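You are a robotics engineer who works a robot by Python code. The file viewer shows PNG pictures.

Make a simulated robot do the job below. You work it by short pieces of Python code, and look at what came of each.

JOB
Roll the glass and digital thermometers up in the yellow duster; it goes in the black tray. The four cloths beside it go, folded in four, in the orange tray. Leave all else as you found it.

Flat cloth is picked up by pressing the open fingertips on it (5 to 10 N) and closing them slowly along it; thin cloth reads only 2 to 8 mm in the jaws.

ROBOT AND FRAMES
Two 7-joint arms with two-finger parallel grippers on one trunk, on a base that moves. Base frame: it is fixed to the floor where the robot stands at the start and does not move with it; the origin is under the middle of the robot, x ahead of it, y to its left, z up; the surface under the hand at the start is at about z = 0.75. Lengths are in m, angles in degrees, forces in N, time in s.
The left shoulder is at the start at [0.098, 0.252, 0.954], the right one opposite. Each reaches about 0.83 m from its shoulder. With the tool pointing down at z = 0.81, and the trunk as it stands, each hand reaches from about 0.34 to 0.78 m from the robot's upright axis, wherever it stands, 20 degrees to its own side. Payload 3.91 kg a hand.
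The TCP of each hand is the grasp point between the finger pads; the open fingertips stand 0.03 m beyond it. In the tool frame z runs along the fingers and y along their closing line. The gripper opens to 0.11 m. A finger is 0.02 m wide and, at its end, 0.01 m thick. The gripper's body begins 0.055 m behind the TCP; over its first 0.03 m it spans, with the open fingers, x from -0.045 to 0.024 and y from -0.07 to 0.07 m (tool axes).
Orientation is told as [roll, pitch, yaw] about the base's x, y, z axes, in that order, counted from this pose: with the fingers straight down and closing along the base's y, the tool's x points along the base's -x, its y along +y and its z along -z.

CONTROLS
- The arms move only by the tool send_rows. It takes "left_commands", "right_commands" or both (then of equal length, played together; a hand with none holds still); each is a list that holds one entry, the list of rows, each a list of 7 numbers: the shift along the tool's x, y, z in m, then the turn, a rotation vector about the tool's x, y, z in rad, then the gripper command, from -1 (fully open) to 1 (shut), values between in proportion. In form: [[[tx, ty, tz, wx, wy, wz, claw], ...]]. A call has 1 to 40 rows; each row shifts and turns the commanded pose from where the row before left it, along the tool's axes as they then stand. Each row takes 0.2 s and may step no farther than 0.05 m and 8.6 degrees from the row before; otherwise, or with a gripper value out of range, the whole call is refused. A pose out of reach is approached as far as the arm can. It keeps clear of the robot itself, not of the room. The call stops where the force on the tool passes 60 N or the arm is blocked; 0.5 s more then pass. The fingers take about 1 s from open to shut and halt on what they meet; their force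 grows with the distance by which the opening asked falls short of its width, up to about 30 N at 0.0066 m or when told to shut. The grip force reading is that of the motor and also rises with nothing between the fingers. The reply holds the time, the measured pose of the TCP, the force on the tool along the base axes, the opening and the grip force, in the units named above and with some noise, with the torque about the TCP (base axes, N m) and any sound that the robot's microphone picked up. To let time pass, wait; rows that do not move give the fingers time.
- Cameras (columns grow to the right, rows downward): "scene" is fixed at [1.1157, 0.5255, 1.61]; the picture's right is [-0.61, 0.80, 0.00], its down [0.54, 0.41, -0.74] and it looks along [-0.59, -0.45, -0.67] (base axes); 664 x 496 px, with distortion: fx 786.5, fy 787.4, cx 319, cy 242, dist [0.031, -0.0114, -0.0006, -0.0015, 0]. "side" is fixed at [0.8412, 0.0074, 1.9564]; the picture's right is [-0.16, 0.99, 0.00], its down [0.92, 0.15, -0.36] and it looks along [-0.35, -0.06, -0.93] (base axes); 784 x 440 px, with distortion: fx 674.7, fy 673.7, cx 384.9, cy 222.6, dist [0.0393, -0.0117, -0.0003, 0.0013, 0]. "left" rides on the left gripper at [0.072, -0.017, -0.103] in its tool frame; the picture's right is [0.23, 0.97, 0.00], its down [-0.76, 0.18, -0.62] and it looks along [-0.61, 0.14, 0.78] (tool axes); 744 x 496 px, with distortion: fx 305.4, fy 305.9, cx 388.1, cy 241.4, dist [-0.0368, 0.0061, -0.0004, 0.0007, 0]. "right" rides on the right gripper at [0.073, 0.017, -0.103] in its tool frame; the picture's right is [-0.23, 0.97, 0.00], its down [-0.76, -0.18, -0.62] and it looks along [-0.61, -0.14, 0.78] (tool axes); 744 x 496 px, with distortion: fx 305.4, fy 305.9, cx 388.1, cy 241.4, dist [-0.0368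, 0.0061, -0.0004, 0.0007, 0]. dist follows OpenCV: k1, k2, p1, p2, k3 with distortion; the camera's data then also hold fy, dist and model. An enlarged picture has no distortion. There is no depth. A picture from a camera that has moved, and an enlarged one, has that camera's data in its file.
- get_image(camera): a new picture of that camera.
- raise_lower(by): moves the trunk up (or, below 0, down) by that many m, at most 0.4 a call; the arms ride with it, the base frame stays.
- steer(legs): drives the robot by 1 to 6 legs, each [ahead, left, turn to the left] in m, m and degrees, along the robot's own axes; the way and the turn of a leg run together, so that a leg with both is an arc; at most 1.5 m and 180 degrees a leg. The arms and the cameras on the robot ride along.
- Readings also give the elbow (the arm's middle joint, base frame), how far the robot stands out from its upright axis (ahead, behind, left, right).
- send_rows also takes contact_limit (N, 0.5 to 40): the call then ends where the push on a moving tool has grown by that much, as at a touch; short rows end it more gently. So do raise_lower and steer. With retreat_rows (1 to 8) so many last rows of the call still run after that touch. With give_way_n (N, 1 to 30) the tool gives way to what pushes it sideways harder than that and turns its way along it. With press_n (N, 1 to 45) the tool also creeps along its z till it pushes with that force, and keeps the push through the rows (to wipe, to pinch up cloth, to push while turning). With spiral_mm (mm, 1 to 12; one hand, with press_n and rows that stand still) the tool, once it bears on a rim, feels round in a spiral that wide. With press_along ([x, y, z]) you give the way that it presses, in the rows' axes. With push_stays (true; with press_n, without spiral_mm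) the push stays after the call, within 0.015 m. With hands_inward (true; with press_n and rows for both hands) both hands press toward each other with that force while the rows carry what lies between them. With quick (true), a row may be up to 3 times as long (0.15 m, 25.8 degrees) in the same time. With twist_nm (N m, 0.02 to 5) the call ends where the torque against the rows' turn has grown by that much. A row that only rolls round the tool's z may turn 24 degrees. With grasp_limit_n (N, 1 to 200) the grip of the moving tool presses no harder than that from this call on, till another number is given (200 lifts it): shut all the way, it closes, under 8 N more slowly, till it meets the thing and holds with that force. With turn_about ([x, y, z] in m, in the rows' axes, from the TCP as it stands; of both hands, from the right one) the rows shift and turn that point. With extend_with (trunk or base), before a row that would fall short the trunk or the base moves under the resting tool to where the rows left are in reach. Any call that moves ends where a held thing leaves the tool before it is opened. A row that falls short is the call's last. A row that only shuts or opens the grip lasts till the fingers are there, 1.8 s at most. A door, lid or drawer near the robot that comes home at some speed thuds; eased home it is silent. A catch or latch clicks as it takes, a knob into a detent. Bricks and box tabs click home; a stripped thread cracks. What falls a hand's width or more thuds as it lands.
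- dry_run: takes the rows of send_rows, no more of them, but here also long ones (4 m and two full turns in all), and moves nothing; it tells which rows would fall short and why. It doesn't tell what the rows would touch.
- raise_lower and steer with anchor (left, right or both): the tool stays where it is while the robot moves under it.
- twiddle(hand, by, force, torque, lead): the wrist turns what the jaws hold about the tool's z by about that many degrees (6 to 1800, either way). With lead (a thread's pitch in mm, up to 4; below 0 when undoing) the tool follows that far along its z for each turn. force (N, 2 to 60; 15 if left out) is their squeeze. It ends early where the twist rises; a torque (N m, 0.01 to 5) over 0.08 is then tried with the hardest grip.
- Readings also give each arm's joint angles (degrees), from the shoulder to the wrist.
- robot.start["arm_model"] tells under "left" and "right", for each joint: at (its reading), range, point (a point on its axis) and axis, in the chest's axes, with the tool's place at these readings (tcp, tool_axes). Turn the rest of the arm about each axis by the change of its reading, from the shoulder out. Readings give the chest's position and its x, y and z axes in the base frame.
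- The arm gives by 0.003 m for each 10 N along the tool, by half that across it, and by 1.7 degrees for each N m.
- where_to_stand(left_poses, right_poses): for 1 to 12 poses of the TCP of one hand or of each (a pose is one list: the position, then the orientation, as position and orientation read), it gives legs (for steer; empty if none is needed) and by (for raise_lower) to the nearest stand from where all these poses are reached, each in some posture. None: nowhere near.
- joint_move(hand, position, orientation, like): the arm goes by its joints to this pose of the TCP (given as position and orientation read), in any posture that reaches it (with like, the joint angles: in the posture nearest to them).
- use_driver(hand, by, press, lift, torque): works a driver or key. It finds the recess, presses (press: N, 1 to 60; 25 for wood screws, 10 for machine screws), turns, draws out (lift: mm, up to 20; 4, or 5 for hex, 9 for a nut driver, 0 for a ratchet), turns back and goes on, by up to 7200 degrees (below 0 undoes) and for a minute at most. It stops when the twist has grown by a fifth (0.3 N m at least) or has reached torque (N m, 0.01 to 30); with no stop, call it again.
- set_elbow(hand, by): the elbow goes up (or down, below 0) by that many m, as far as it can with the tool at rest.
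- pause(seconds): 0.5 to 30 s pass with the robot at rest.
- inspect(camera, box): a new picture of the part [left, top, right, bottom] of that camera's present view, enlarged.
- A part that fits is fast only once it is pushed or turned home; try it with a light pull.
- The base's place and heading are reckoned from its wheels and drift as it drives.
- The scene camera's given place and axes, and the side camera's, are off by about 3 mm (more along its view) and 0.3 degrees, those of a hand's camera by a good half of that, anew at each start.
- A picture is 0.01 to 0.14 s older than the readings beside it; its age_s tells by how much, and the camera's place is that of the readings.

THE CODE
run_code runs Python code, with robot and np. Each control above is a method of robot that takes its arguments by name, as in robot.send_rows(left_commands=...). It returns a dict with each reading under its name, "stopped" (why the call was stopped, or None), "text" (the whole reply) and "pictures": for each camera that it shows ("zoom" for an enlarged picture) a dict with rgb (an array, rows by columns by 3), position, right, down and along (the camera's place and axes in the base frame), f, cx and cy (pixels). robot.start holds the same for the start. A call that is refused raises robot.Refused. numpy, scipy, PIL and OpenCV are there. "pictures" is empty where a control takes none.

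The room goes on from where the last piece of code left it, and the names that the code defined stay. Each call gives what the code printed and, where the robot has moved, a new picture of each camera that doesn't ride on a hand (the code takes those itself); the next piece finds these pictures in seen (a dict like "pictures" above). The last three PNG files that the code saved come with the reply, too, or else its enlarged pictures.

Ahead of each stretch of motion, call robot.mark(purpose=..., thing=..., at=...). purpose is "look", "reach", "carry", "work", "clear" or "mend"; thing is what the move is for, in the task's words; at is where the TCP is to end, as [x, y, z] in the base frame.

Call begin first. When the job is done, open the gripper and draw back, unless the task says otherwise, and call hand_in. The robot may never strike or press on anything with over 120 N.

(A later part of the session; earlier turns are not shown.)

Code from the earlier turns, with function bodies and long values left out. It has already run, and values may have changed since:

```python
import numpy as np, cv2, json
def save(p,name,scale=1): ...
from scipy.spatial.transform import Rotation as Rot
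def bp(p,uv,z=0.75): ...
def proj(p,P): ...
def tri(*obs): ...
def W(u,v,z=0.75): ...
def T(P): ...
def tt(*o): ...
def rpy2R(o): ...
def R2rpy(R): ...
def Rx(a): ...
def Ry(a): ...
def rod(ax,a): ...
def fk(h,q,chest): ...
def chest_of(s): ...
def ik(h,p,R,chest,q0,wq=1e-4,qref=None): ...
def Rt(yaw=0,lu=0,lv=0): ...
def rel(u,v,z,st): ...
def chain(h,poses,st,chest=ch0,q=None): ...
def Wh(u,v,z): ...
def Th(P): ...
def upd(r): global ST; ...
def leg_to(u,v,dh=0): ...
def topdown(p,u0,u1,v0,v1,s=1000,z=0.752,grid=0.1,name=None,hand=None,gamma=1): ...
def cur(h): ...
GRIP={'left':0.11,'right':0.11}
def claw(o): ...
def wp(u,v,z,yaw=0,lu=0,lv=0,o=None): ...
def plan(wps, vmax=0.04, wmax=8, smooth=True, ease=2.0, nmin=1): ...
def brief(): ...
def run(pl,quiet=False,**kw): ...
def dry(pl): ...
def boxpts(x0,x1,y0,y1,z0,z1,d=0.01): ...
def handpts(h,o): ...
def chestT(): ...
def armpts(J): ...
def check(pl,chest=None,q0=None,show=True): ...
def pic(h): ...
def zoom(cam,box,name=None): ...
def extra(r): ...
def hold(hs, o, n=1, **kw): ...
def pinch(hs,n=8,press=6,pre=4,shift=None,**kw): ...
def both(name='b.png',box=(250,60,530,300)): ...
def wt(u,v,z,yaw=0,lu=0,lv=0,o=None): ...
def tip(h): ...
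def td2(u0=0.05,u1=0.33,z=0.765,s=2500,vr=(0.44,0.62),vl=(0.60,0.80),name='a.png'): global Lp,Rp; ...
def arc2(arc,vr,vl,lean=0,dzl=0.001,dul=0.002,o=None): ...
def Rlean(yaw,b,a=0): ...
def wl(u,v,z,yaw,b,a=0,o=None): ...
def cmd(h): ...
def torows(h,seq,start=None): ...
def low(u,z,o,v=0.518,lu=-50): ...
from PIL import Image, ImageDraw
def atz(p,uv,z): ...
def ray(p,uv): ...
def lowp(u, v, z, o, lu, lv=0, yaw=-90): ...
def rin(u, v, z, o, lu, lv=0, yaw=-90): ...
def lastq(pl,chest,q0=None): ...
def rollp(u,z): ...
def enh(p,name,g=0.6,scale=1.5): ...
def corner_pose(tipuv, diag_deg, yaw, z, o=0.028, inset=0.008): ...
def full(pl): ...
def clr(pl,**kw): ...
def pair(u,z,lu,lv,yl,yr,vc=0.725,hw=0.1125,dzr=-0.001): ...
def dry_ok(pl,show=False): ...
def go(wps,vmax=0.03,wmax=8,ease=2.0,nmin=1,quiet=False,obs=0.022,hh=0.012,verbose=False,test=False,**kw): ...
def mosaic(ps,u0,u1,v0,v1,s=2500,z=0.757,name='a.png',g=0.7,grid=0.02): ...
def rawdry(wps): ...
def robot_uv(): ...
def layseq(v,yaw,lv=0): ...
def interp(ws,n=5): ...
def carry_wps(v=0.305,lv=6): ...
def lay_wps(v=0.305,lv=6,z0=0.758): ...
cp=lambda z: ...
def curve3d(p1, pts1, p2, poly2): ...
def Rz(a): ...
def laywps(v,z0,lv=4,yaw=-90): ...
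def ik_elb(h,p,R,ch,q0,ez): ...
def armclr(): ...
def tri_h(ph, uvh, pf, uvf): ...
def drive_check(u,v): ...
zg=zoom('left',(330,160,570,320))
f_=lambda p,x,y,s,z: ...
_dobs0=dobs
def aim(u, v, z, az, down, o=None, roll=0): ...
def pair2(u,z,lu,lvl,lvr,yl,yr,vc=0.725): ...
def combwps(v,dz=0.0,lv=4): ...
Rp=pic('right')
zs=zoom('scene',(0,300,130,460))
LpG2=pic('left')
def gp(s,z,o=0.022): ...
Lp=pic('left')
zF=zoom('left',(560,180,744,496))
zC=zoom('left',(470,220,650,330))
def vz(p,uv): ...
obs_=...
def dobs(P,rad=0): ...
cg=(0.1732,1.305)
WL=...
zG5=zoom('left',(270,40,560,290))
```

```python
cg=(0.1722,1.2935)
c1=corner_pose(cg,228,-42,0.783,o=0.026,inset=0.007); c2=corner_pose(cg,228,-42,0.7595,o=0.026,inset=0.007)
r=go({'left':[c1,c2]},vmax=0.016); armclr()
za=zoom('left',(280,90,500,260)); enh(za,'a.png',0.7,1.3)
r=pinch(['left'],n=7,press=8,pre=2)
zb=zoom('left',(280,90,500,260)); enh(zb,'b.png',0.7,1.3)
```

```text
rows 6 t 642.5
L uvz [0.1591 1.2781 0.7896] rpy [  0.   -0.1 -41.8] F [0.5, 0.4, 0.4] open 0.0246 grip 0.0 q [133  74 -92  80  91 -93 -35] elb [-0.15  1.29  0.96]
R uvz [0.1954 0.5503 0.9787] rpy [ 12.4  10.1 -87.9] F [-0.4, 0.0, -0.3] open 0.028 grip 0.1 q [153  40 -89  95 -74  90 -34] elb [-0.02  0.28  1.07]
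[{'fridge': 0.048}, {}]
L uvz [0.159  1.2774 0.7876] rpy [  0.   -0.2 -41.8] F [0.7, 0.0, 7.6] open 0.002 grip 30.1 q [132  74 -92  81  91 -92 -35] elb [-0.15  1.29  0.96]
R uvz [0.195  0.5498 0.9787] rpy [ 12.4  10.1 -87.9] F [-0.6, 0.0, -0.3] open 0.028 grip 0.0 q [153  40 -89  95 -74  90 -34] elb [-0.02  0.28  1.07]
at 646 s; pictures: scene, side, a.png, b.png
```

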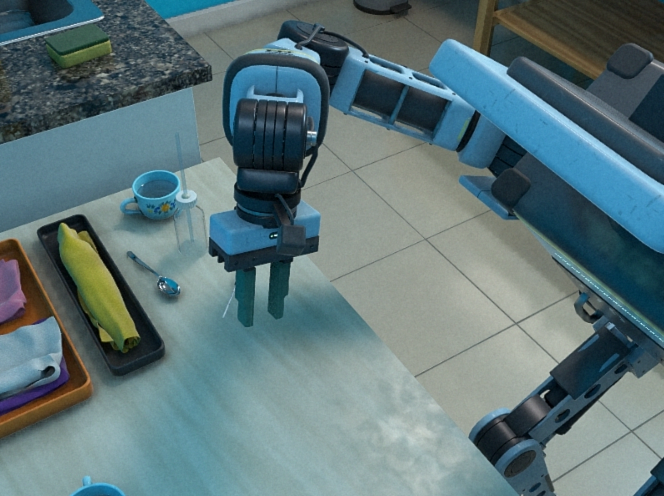

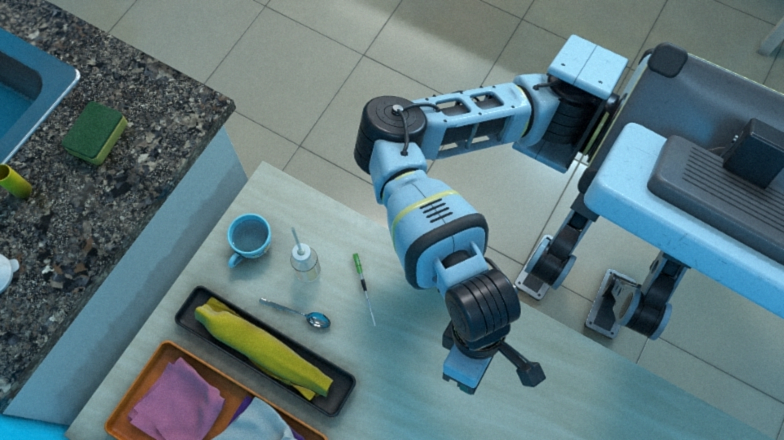

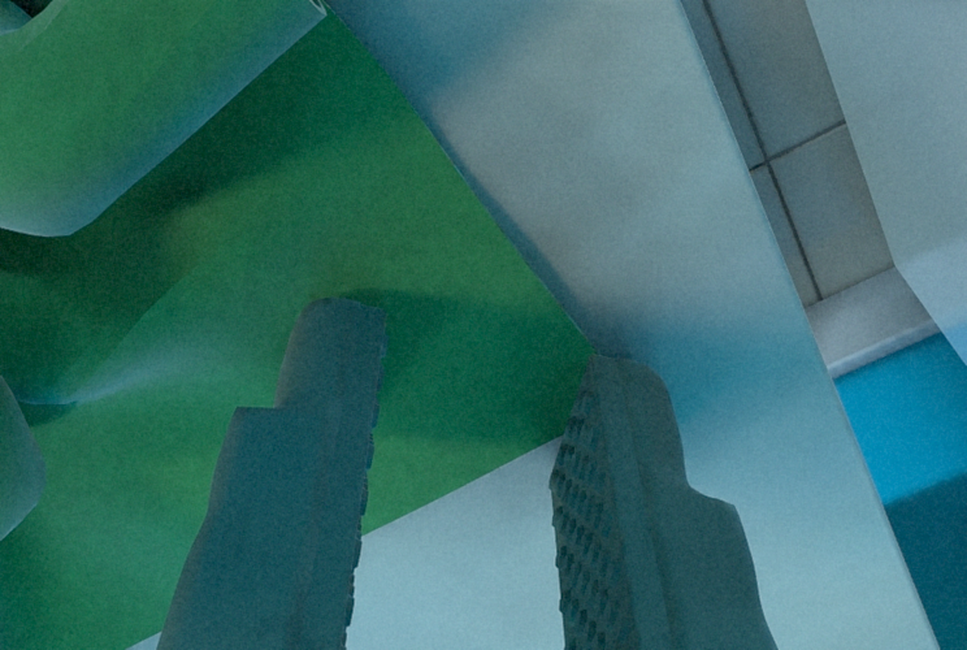

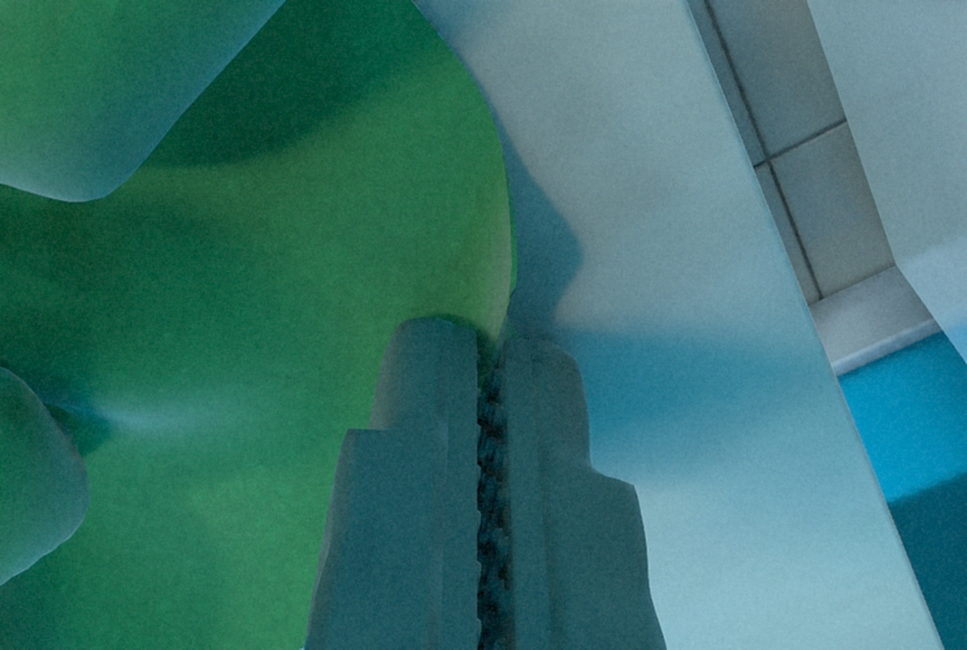

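```python
robot.mark(purpose='carry',thing='green cloth to the free part of the table',at=list(map(float,Wh(0.21,0.77,1.13))))
WL=[wt(0.168,1.272,0.84,-40,0,0),wt(0.175,1.235,0.97,-25,-5,0),wt(0.175,1.16,1.10,0,-12,4)]
WR=[wt(0.195,0.555,0.948,-91,-12,-16,0.028),wt(0.18,0.56,0.945,-93,-14,-28,0.028),wt(0.16,0.565,0.94,-95,-18,-40,0.028)]
WL2=[wt(0.175,1.03,1.125,35,-14,10),wt(0.195,0.88,1.115,70,-15,16),wt(0.22,0.77,1.105,90,-16,18)]
WR2=[aim(0.145,0.57,0.935,68,38,0.03),aim(0.13,0.575,0.93,66,30,0.032),aim(0.125,0.58,0.93,65,26,0.034)]
pl=go({'left':WL+WL2,'right':WR+WR2},vmax=0.03,test=True)
r=go({'left':WL+WL2,'right':WR+WR2},vmax=0.03,ease=4); armclr()
Lp=pic('left'); enh(Lp,'a.png',0.7,1.4)
Rp=pic('right'); enh(Rp,'b.png',0.7,1.4)
zs=zoom('scene',(230,280,450,496)); enh(zs,'c.png',0.7,1.3)
```

```text
left hand {'fridge': 0.049} arm {'fridge': 0.08} zmin 0.765 ikerr 0.0156 qmin [ 133.   17.  -98.   64.   91. -114.  -35.] qmax [169.  73. -84.  80. 118. -92. 141.]
right hand {} arm {} zmin 0.921 ikerr 0.0000 qmin [134.  40. -88.  95. -74.  36. -37.] qmax [153.  73. -80. 129. -64.  90. -13.]
hand-hand 0.257

dry 28 left hand would fall short: row 12, 13 (row 12: joint 1, 6 at its end (1 is at the shoulder); short by 0.012 m and 2.0 degrees; another posture of the arm reaches the last pose; with extend_with the robot looks for a place from which the rows are in reach)

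dry 30 left hand would fall short: row 13, 14 (row 13: joint 1, 6 at its end (1 is at the shoulder); short by 0.012 m and 2.0 degrees; another posture of the arm reaches the last pose; with extend_with the robot looks for a place from which the rows are in reach)

left hand {'fridge': 0.048} arm {'fridge': 0.078} zmin 0.761 ikerr 0.0156 qmin [ 132.   17.  -98.   64.   91. -114.  -35.] qmax [169.  73. -84.  80. 118. -92. 141.]
right hand {} arm {} zmin 0.921 ikerr 0.0000 qmin [134.  40. -89.  95. -74.  36. -37.] qmax [153.  73. -80. 129. -64.  90. -13.]
hand-hand 0.257

Traceback (most recent call last):
  File "code280", line 8, in <module>
    r=go({'left':WL+WL2,'right':WR+WR2},vmax=0.03,ease=4); armclr()
  File "code143", line 15, in go
    print(c['text']); raise RuntimeError('not run: clearance/IK')
                      ^^^^^^^^^^^^^^^^^^^^^^^^^^^^^^^^^^^^^^^^^^^
RuntimeError: not run: clearance/IK
at 646 s; pictures: scene, side
```

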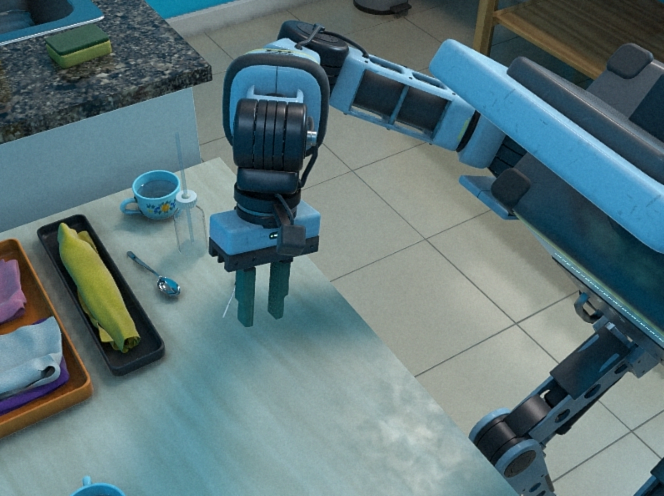

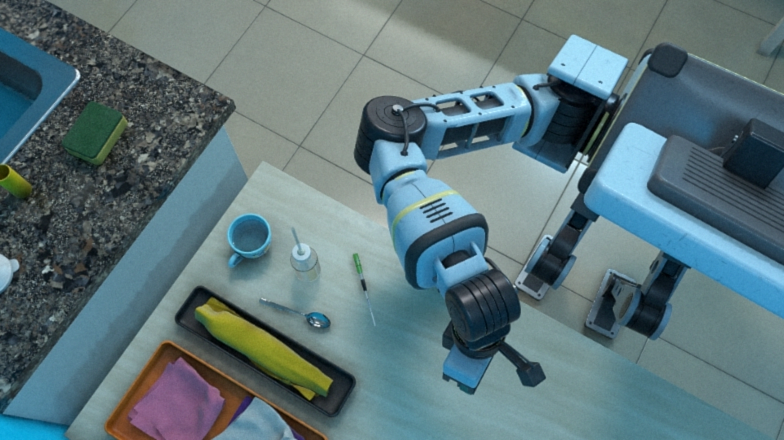

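```python
WL=[wt(0.168,1.272,0.84,-40,0,0),wt(0.175,1.235,0.97,-25,-10,3),wt(0.175,1.16,1.09,0,-19,10)]
WL2=[wt(0.175,1.03,1.115,35,-19,16),wt(0.195,0.88,1.11,70,-17,18),wt(0.22,0.77,1.105,90,-16,18)]
r=go({'left':WL+WL2,'right':WR+WR2},vmax=0.03,ease=4,verbose=True); armclr()
Lp=pic('left'); enh(Lp,'a.png',0.7,1.4)
Rp=pic('right'); enh(Rp,'b.png',0.7,1.4)
zs=zoom('scene',(230,280,450,496)); enh(zs,'c.png',0.7,1.3)
```

```text
left hand {'fridge': 0.048} arm {'fridge': 0.078} zmin 0.761 ikerr 0.0000 qmin [ 132.   17.  -91.   64.   91. -114.  -35.] qmax [166.  73. -80.  80. 117. -93. 142.]
right hand {} arm {} zmin 0.921 ikerr 0.0000 qmin [134.  40. -89.  95. -74.  36. -37.] qmax [153.  73. -80. 129. -64.  90. -13.]
hand-hand 0.257

rows 30 t 653.4
L uvz [0.2125 0.7792 1.1284] rpy [-16.7  17.   84.9] F [1.8, 0.4, 0.3] open 0.0017 grip 30.0 q [161  16 -79  65 109 -97 144] elb [0.   1.04 1.14]
R uvz [0.114  0.5569 0.9433] rpy [  -0.3   63.7 -115.4] F [-0.7, -0.3, -0.4] open 0.0339 grip 0.1 q [131  72 -79 129 -70  37 -12] elb [-0.14  0.16  0.97]
[{}, {}]
at 655 s; pictures: scene, side, a.png, b.png, c.png
```

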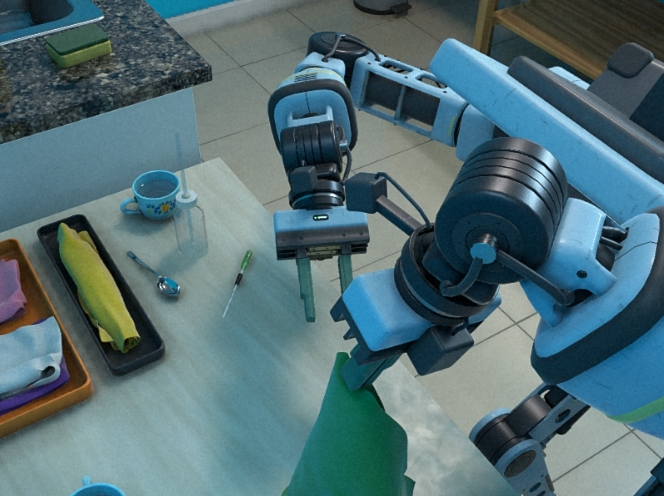

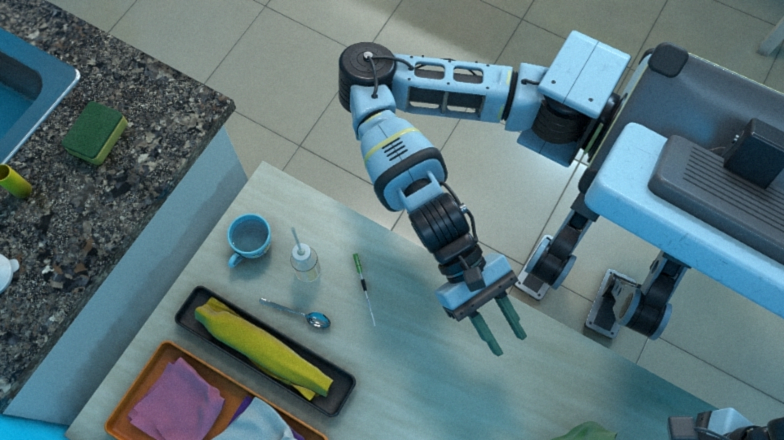

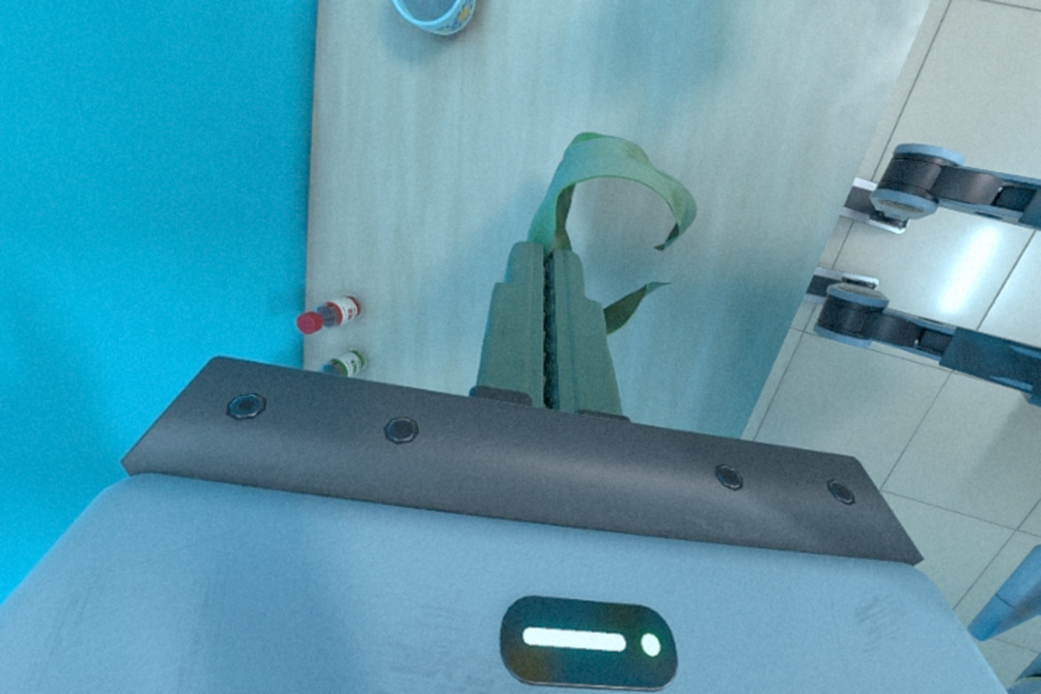

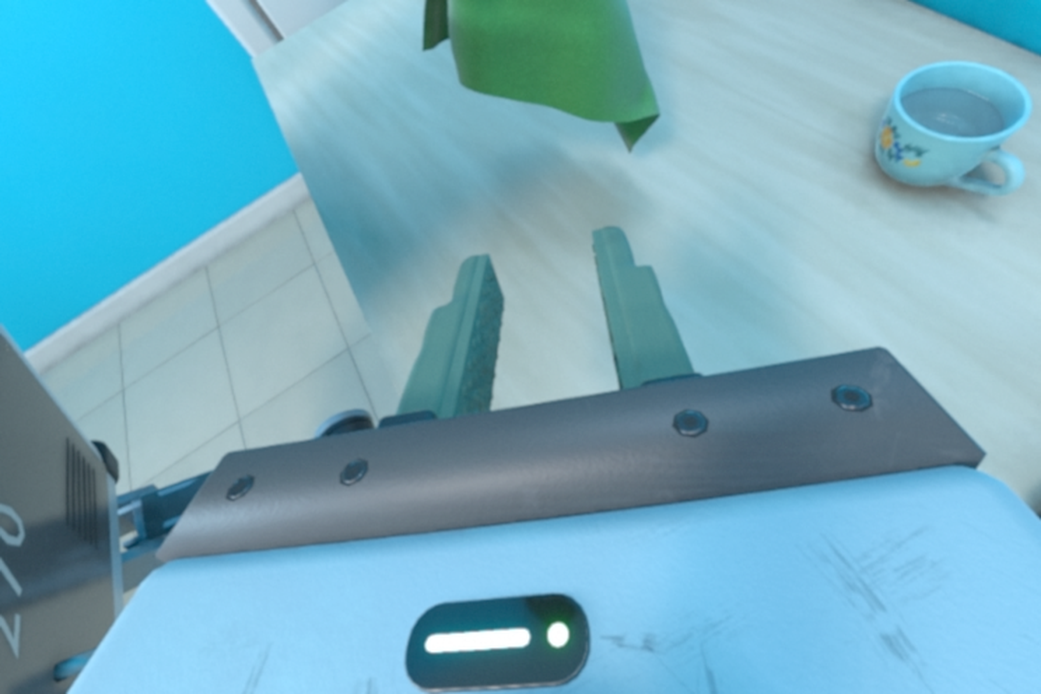

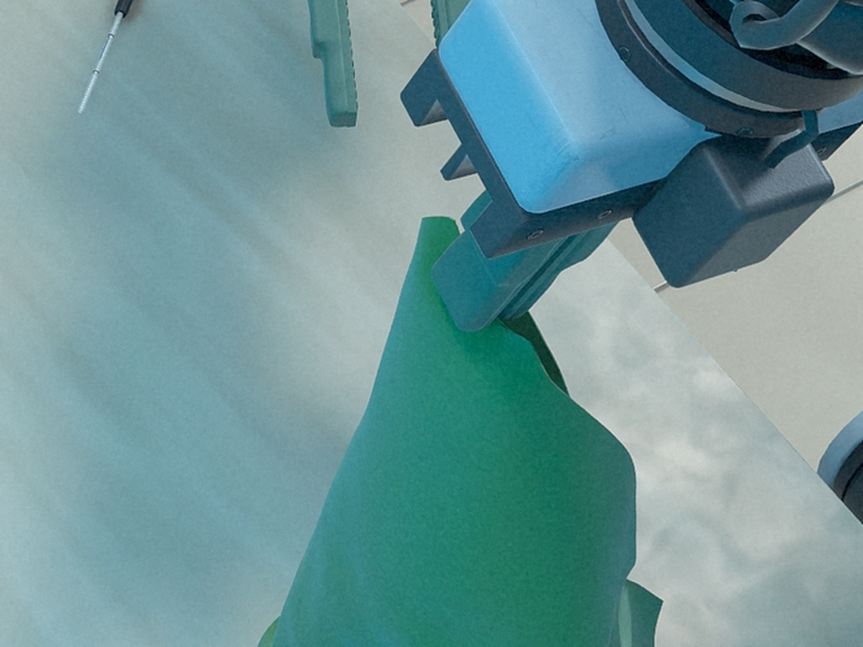

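```python
def spin(h,deg,wmax=13,ease=4):
    # pure roll about the tool's z; deg>0 is to the left seen from above
    N=int(np.ceil(abs(deg)/wmax+ease)); k=np.arange(N)+0.5
    w=np.minimum(1,np.minimum(k,N-k)/ease); w=w/w.sum()
    rows=[[0,0,0,0,0,float(-np.radians(deg)*x),claw(GRIP[h])] for x in w]
    return rows
p_,R_=cur('left')
rows=spin('left',-180)
Rn=R_@Rot.from_rotvec([0,0,sum(r_[5] for r_ in rows[:5])]).as_matrix()
ang=np.degrees(sum(r_[5] for r_ in rows[:5]))
print(ang,np.degrees(Rot.from_matrix(Rn.T@Rt(90-ang,-16,18)).magnitude()))
print(robot.dry_run(left_commands=[spin('left',-310)])['text'][:300])
robot.mark(purpose='work',thing='green cloth: turn a second corner toward the right hand',at=list(map(float,Wh(*p_))))
r=upd(robot.send_rows(left_commands=[rows])); extra(r); brief()
Lp=pic('left'); enh(Lp,'a.png',0.7,1.4)
Rp=pic('right'); enh(Rp,'b.png',0.7,1.4)
zs=zoom('scene',(230,280,450,496)); enh(zs,'c.png',0.7,1.3)
```

```text
38.57142857142857 0.2900633476144995
every row is in reach
L uvz [0.2126 0.7794 1.1287] rpy [ 16.7 -17.4 -95.2] F [1.7, 0.3, 0.1] open 0.002 grip 30.0 q [ 155   15  -68   64  101 -102  -35] elb [0.02 1.03 1.12]
R uvz [0.1141 0.5571 0.9435] rpy [  -0.3   63.7 -115.4] F [-0.5, -0.3, -0.2] open 0.0339 grip 0.0 q [133  72 -81 129 -69  36 -12] elb [-0.14  0.16  0.97]
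at 661 s; pictures: scene, side, a.png, b.png, c.png
```

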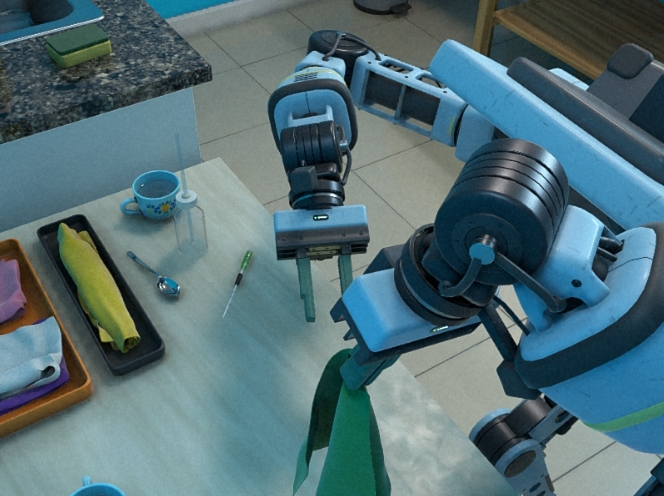

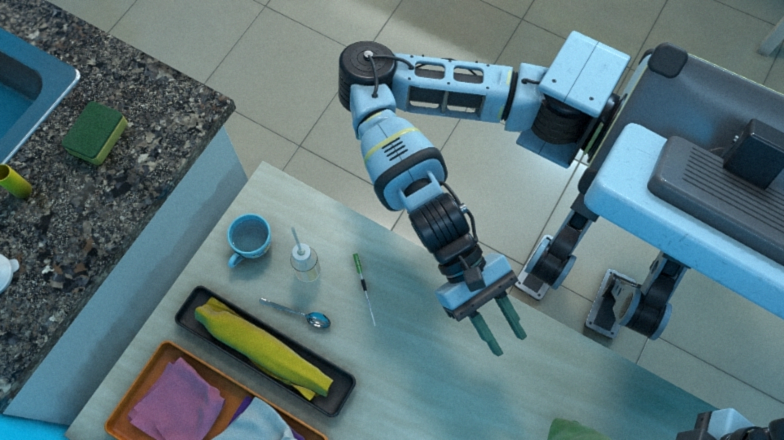

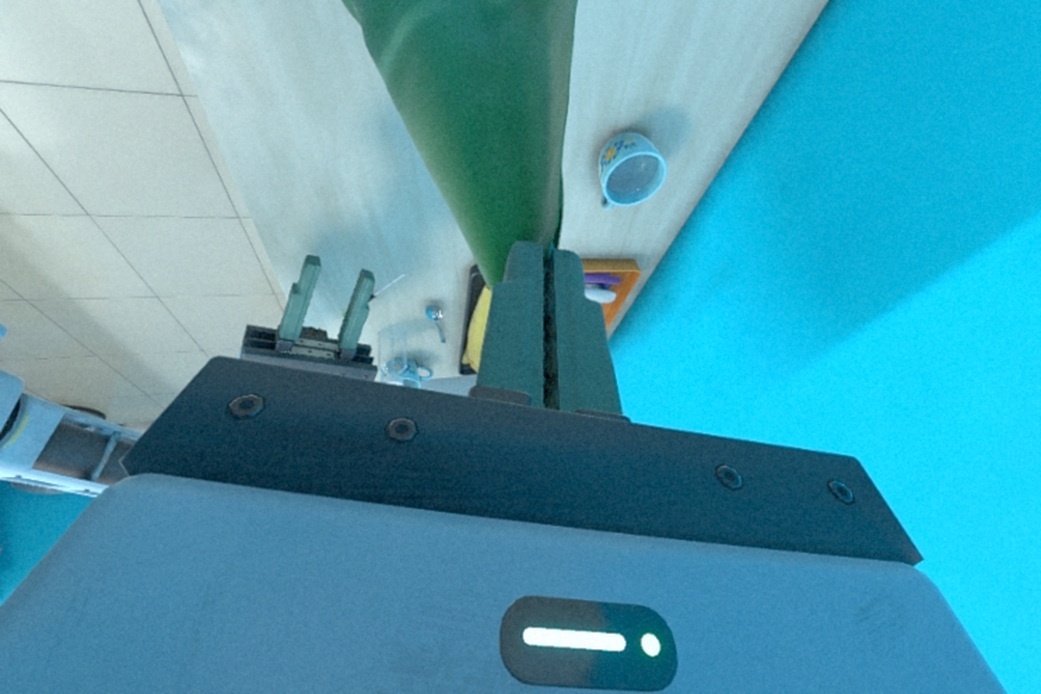

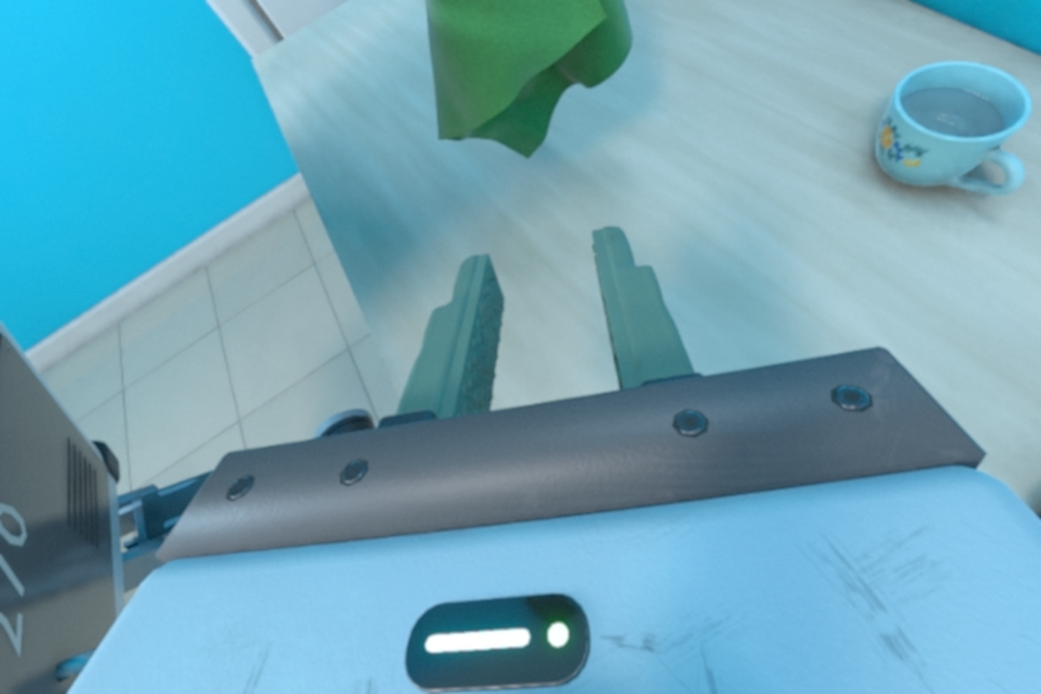

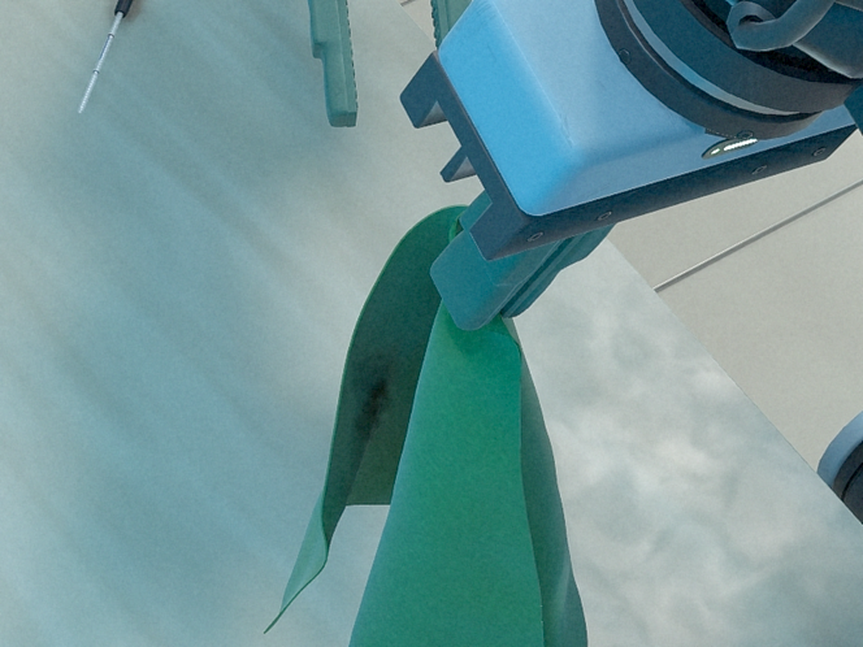

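```python
zr=zoom('right',(290,0,490,130)); 
r=upd(robot.send_rows(left_commands=[spin('left',-125,wmax=12,ease=5)])); extra(r); brief()
r=upd(robot.pause(seconds=1.5))
Lp=pic('left'); enh(Lp,'a.png',0.7,1.4)
Rp=pic('right'); enh(Rp,'b.png',0.7,1.4)
zs=zoom('scene',(230,280,450,496)); enh(zs,'c.png',0.7,1.3)
```

```text
L uvz [0.2129 0.7793 1.1287] rpy [  5.5  23.  143.5] F [1.7, 0.1, 0.2] open 0.002 grip 30.2 q [ 152   13  -62   64   96 -106 -159] elb [0.02 1.03 1.1 ]
R uvz [0.114  0.5569 0.9434] rpy [  -0.3   63.7 -115.4] F [-0.6, -0.2, -0.3] open 0.0339 grip 0.0 q [133  72 -81 129 -69  36 -12] elb [-0.14  0.16  0.97]
at 670 s; pictures: scene, side, a.png, b.png, c.png
```

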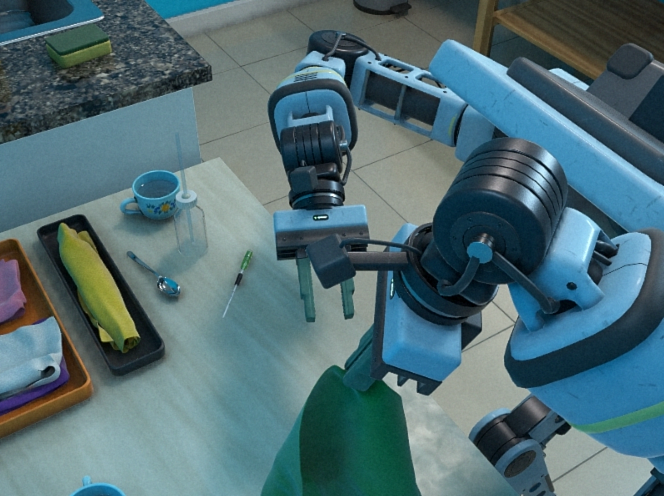

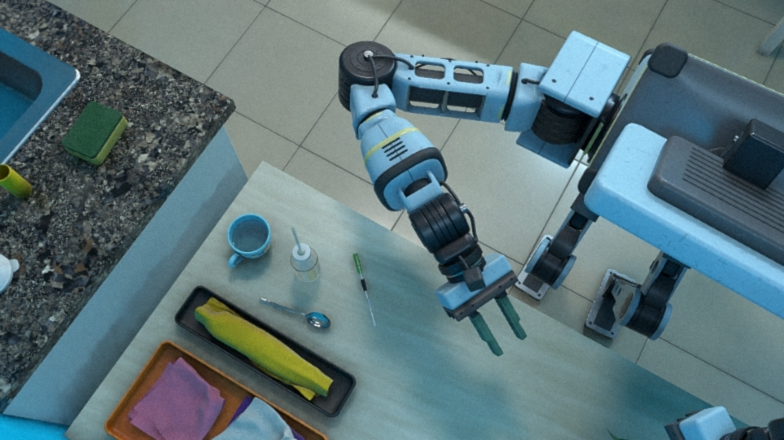

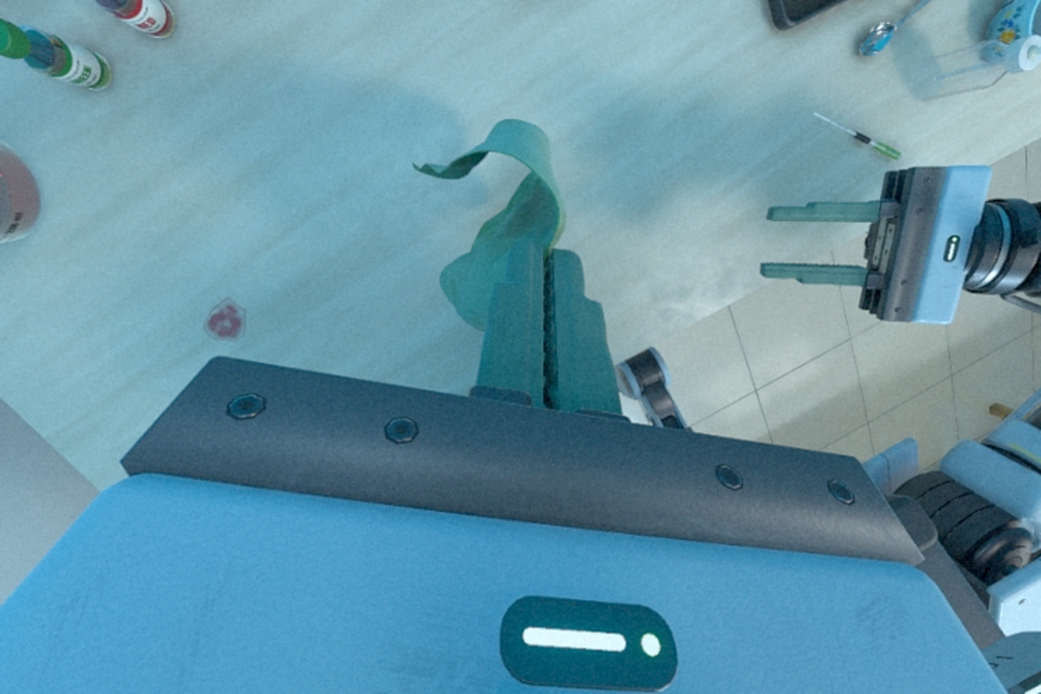

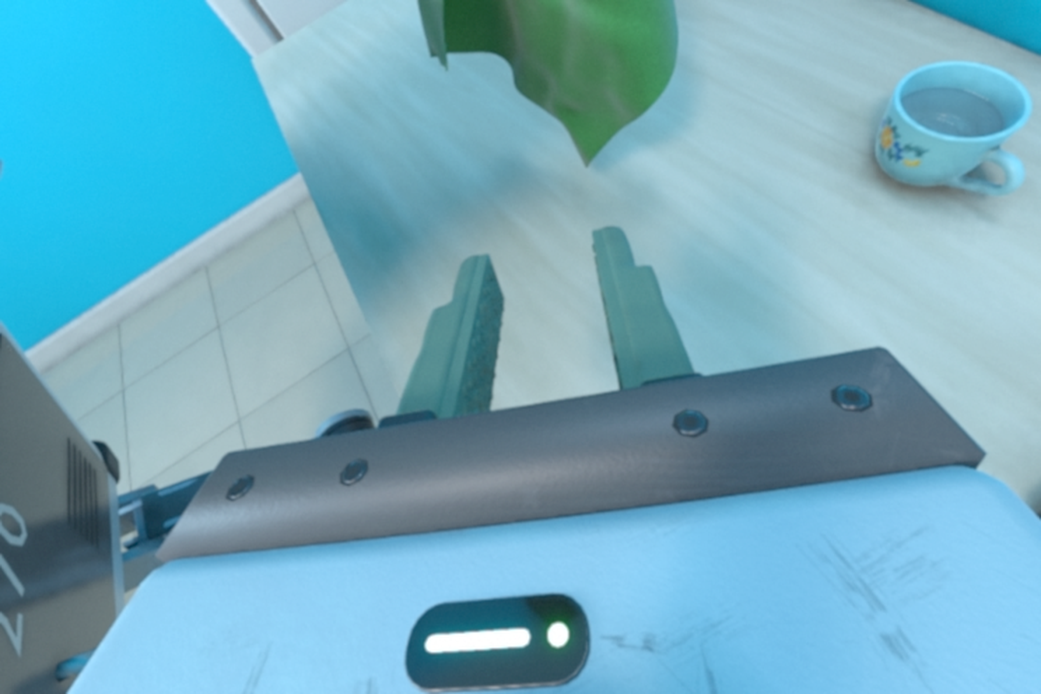

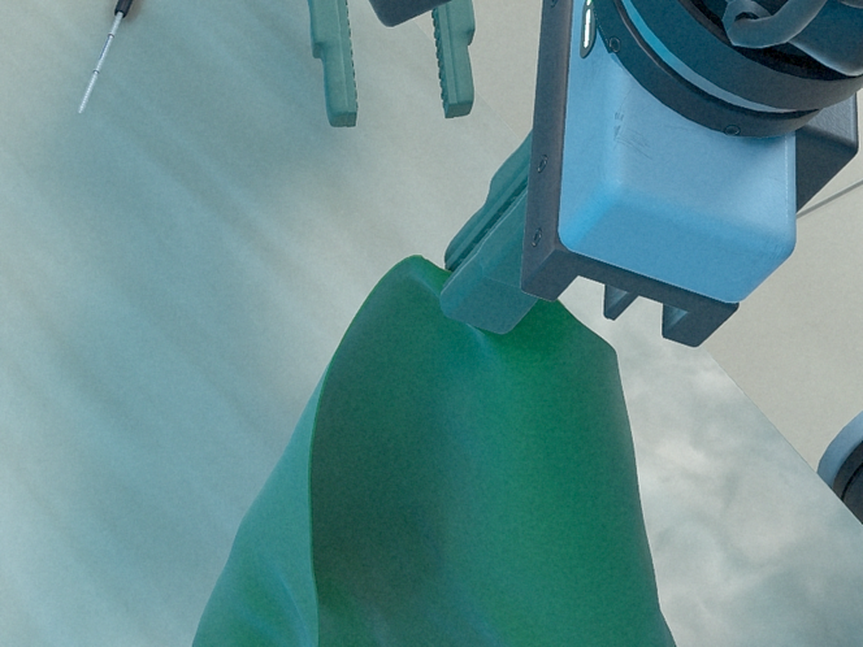

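```python
zr1=zoom('right',(270,0,390,80)); enh(zr1,'a.png',0.7,1.3)
zc=zoom('side',(540,380,680,440)); enh(zc,'b.png',0.7,1.2)
zs=zoom('scene',(330,380,470,496)); enh(zs,'c.png',0.7,1.2)
tl=tip('left'); print(tl)
for z in (0.87,0.88,0.89,0.90,0.91):
    P=f_(Rp,447,69,1.4,z); print(P,np.linalg.norm(P-tl).round(3),proj(seen['side'],np.array([W(P[0],P[1]-0.008,z)]))[0].round(),proj(seen['scene'],np.array([W(P[0],P[1]-0.008,z)]))[0].round())
```

```text
[0.2204 0.7699 1.1013]
[0.1691 0.8227 0.87  ] 0.243 [636. 457.] [424. 530.]
[0.1656 0.8049 0.88  ] 0.231 [628. 448.] [417. 509.]
[0.162  0.7871 0.89  ] 0.22 [620. 439.] [410. 488.]
[0.1585 0.7693 0.9   ] 0.211 [611. 430.] [403. 468.]
[0.155  0.7515 0.91  ] 0.203 [603. 421.] [396. 448.]
at 670 s; pictures: a.png, b.png, c.png
```

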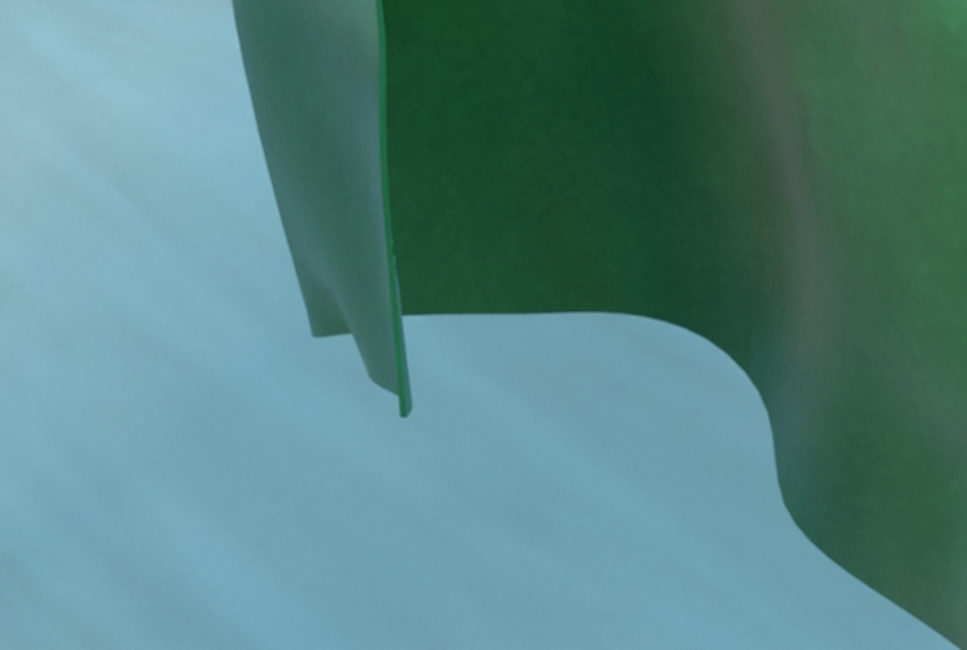

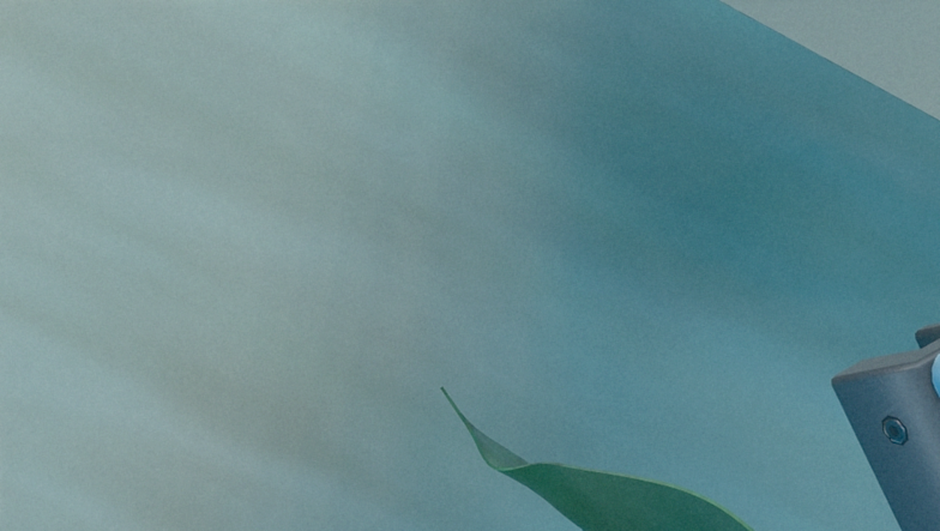

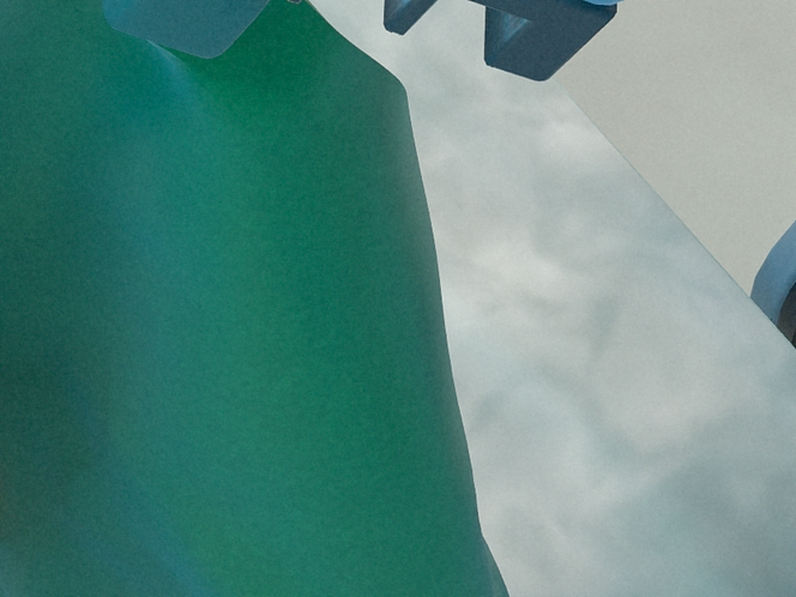

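```python
D_,e=tri_h(zr1,(404/1.3,417/1.3),zc,(442/1.2,387/1.2)); print(D_,e)
P2,e=tri_h(zr1,(372/1.3,379/1.3),zc,(490/1.2,464/1.2)); print(P2,e)
for az,dn in [(65,18),(60,22)]:
    a=np.radians(az); d_=np.radians(dn); zz=np.array([np.cos(d_)*np.cos(a),np.cos(d_)*np.sin(a),-np.sin(d_)])
    Pp=D_-0.03*zz+np.array([0,0,0.012])
    pl=go({'right':[aim(*Pp,az,dn,0.032),aim(*(D_+0.02*zz+np.array([0,0,0.01])),az,dn,0.03)]},vmax=0.025,test=True)
```

```text
[0.1584 0.7601 0.9029] 0.0024
[0.1635 0.7786 0.8964] 0.0058
right hand {} arm {} zmin 0.890 ikerr 0.0000 qmin [ 124.   38.  -85.  121. -124.   28.  -10.] qmax [134.  72. -81. 131. -71.  36.  36.]
left hand {} arm {} zmin 1.097 ikerr 0.0000 qmin [ 152.   13.  -62.   64.   96. -106. -159.] qmax [ 152.   13.  -62.   64.   96. -106. -159.]
hand-hand 0.113

dry 11 every row is in reach

right hand {} arm {} zmin 0.896 ikerr 0.0000 qmin [ 127.   36.  -84.  122. -128.   32.  -10.] qmax [135.  71. -81. 132. -71.  39.  44.]
left hand {} arm {} zmin 1.097 ikerr 0.0000 qmin [ 152.   13.  -62.   64.   96. -106. -159.] qmax [ 152.   13.  -62.   64.   96. -106. -159.]
hand-hand 0.106

dry 11 every row is in reach
at 670 s; pictures: scene, side
```

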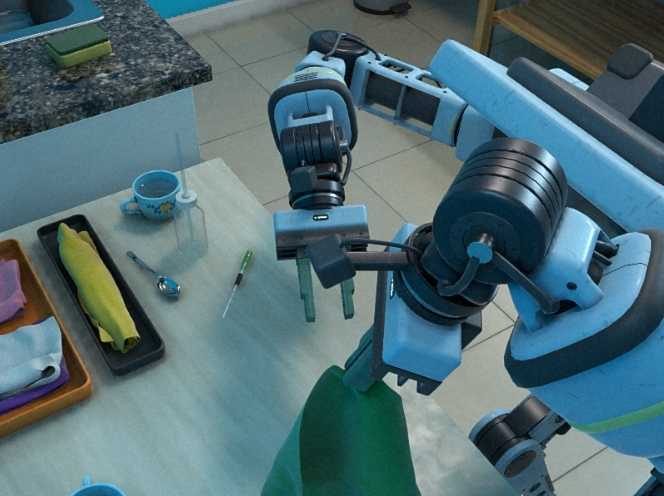

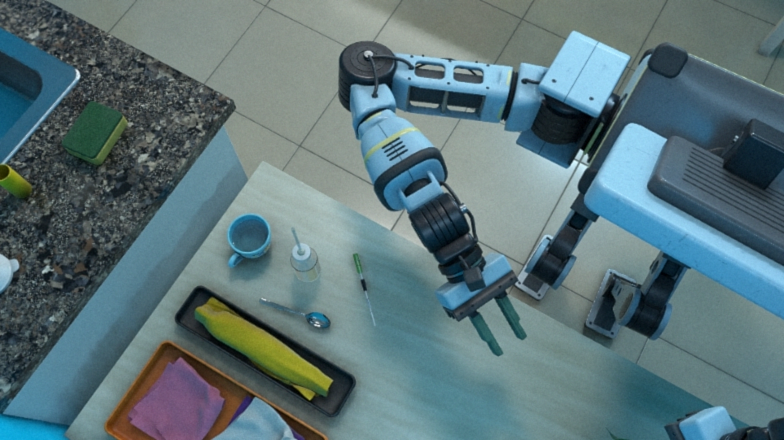

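```python
az,dn=72,16
a=np.radians(az); d_=np.radians(dn); zz=np.array([np.cos(d_)*np.cos(a),np.cos(d_)*np.sin(a),-np.sin(d_)])
Pp=D_-0.028*zz+np.array([0,0,0.004])
robot.mark(purpose='reach',thing='green cloth, second corner',at=list(map(float,Wh(*(D_-0.01*zz)))))
r=go({'right':[aim(*Pp,az,dn,0.032)]},vmax=0.022,verbose=True); armclr()
zr2=zoom('right',(290,60,500,260)); enh(zr2,'a.png',0.7,1.3)
zc=zoom('side',(540,380,680,440)); enh(zc,'b.png',0.7,1.2)
zl2=zoom('left',(380,120,580,290)); enh(zl2,'c.png',0.7,1.2)
```

```text
right hand {} arm {} zmin 0.895 ikerr 0.0000 qmin [129.  48. -87. 122. -95.  19. -11.] qmax [133.  72. -81. 129. -70.  36.   8.]
left hand {} arm {} zmin 1.097 ikerr 0.0000 qmin [ 152.   13.  -62.   64.   96. -106. -159.] qmax [ 152.   13.  -62.   64.   96. -106. -159.]
hand-hand 0.150

rows 9 t 671.9
L uvz [0.2128 0.7792 1.1288] rpy [  5.5  23.  143.6] F [1.6, 0.1, 0.3] open 0.002 grip 29.5 q [ 152   13  -62   64   96 -106 -159] elb [0.02 1.03 1.1 ]
R uvz [0.1414 0.7076 0.923 ] rpy [   1.1   74.3 -106.7] F [-0.6, -0.3, -0.4] open 0.0308 grip 0.1 q [130  48 -88 122 -95  18   7] elb [-0.03  0.25  0.96]
[{}, {}]
at 672 s; pictures: scene, side, a.png, b.png, c.png
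```

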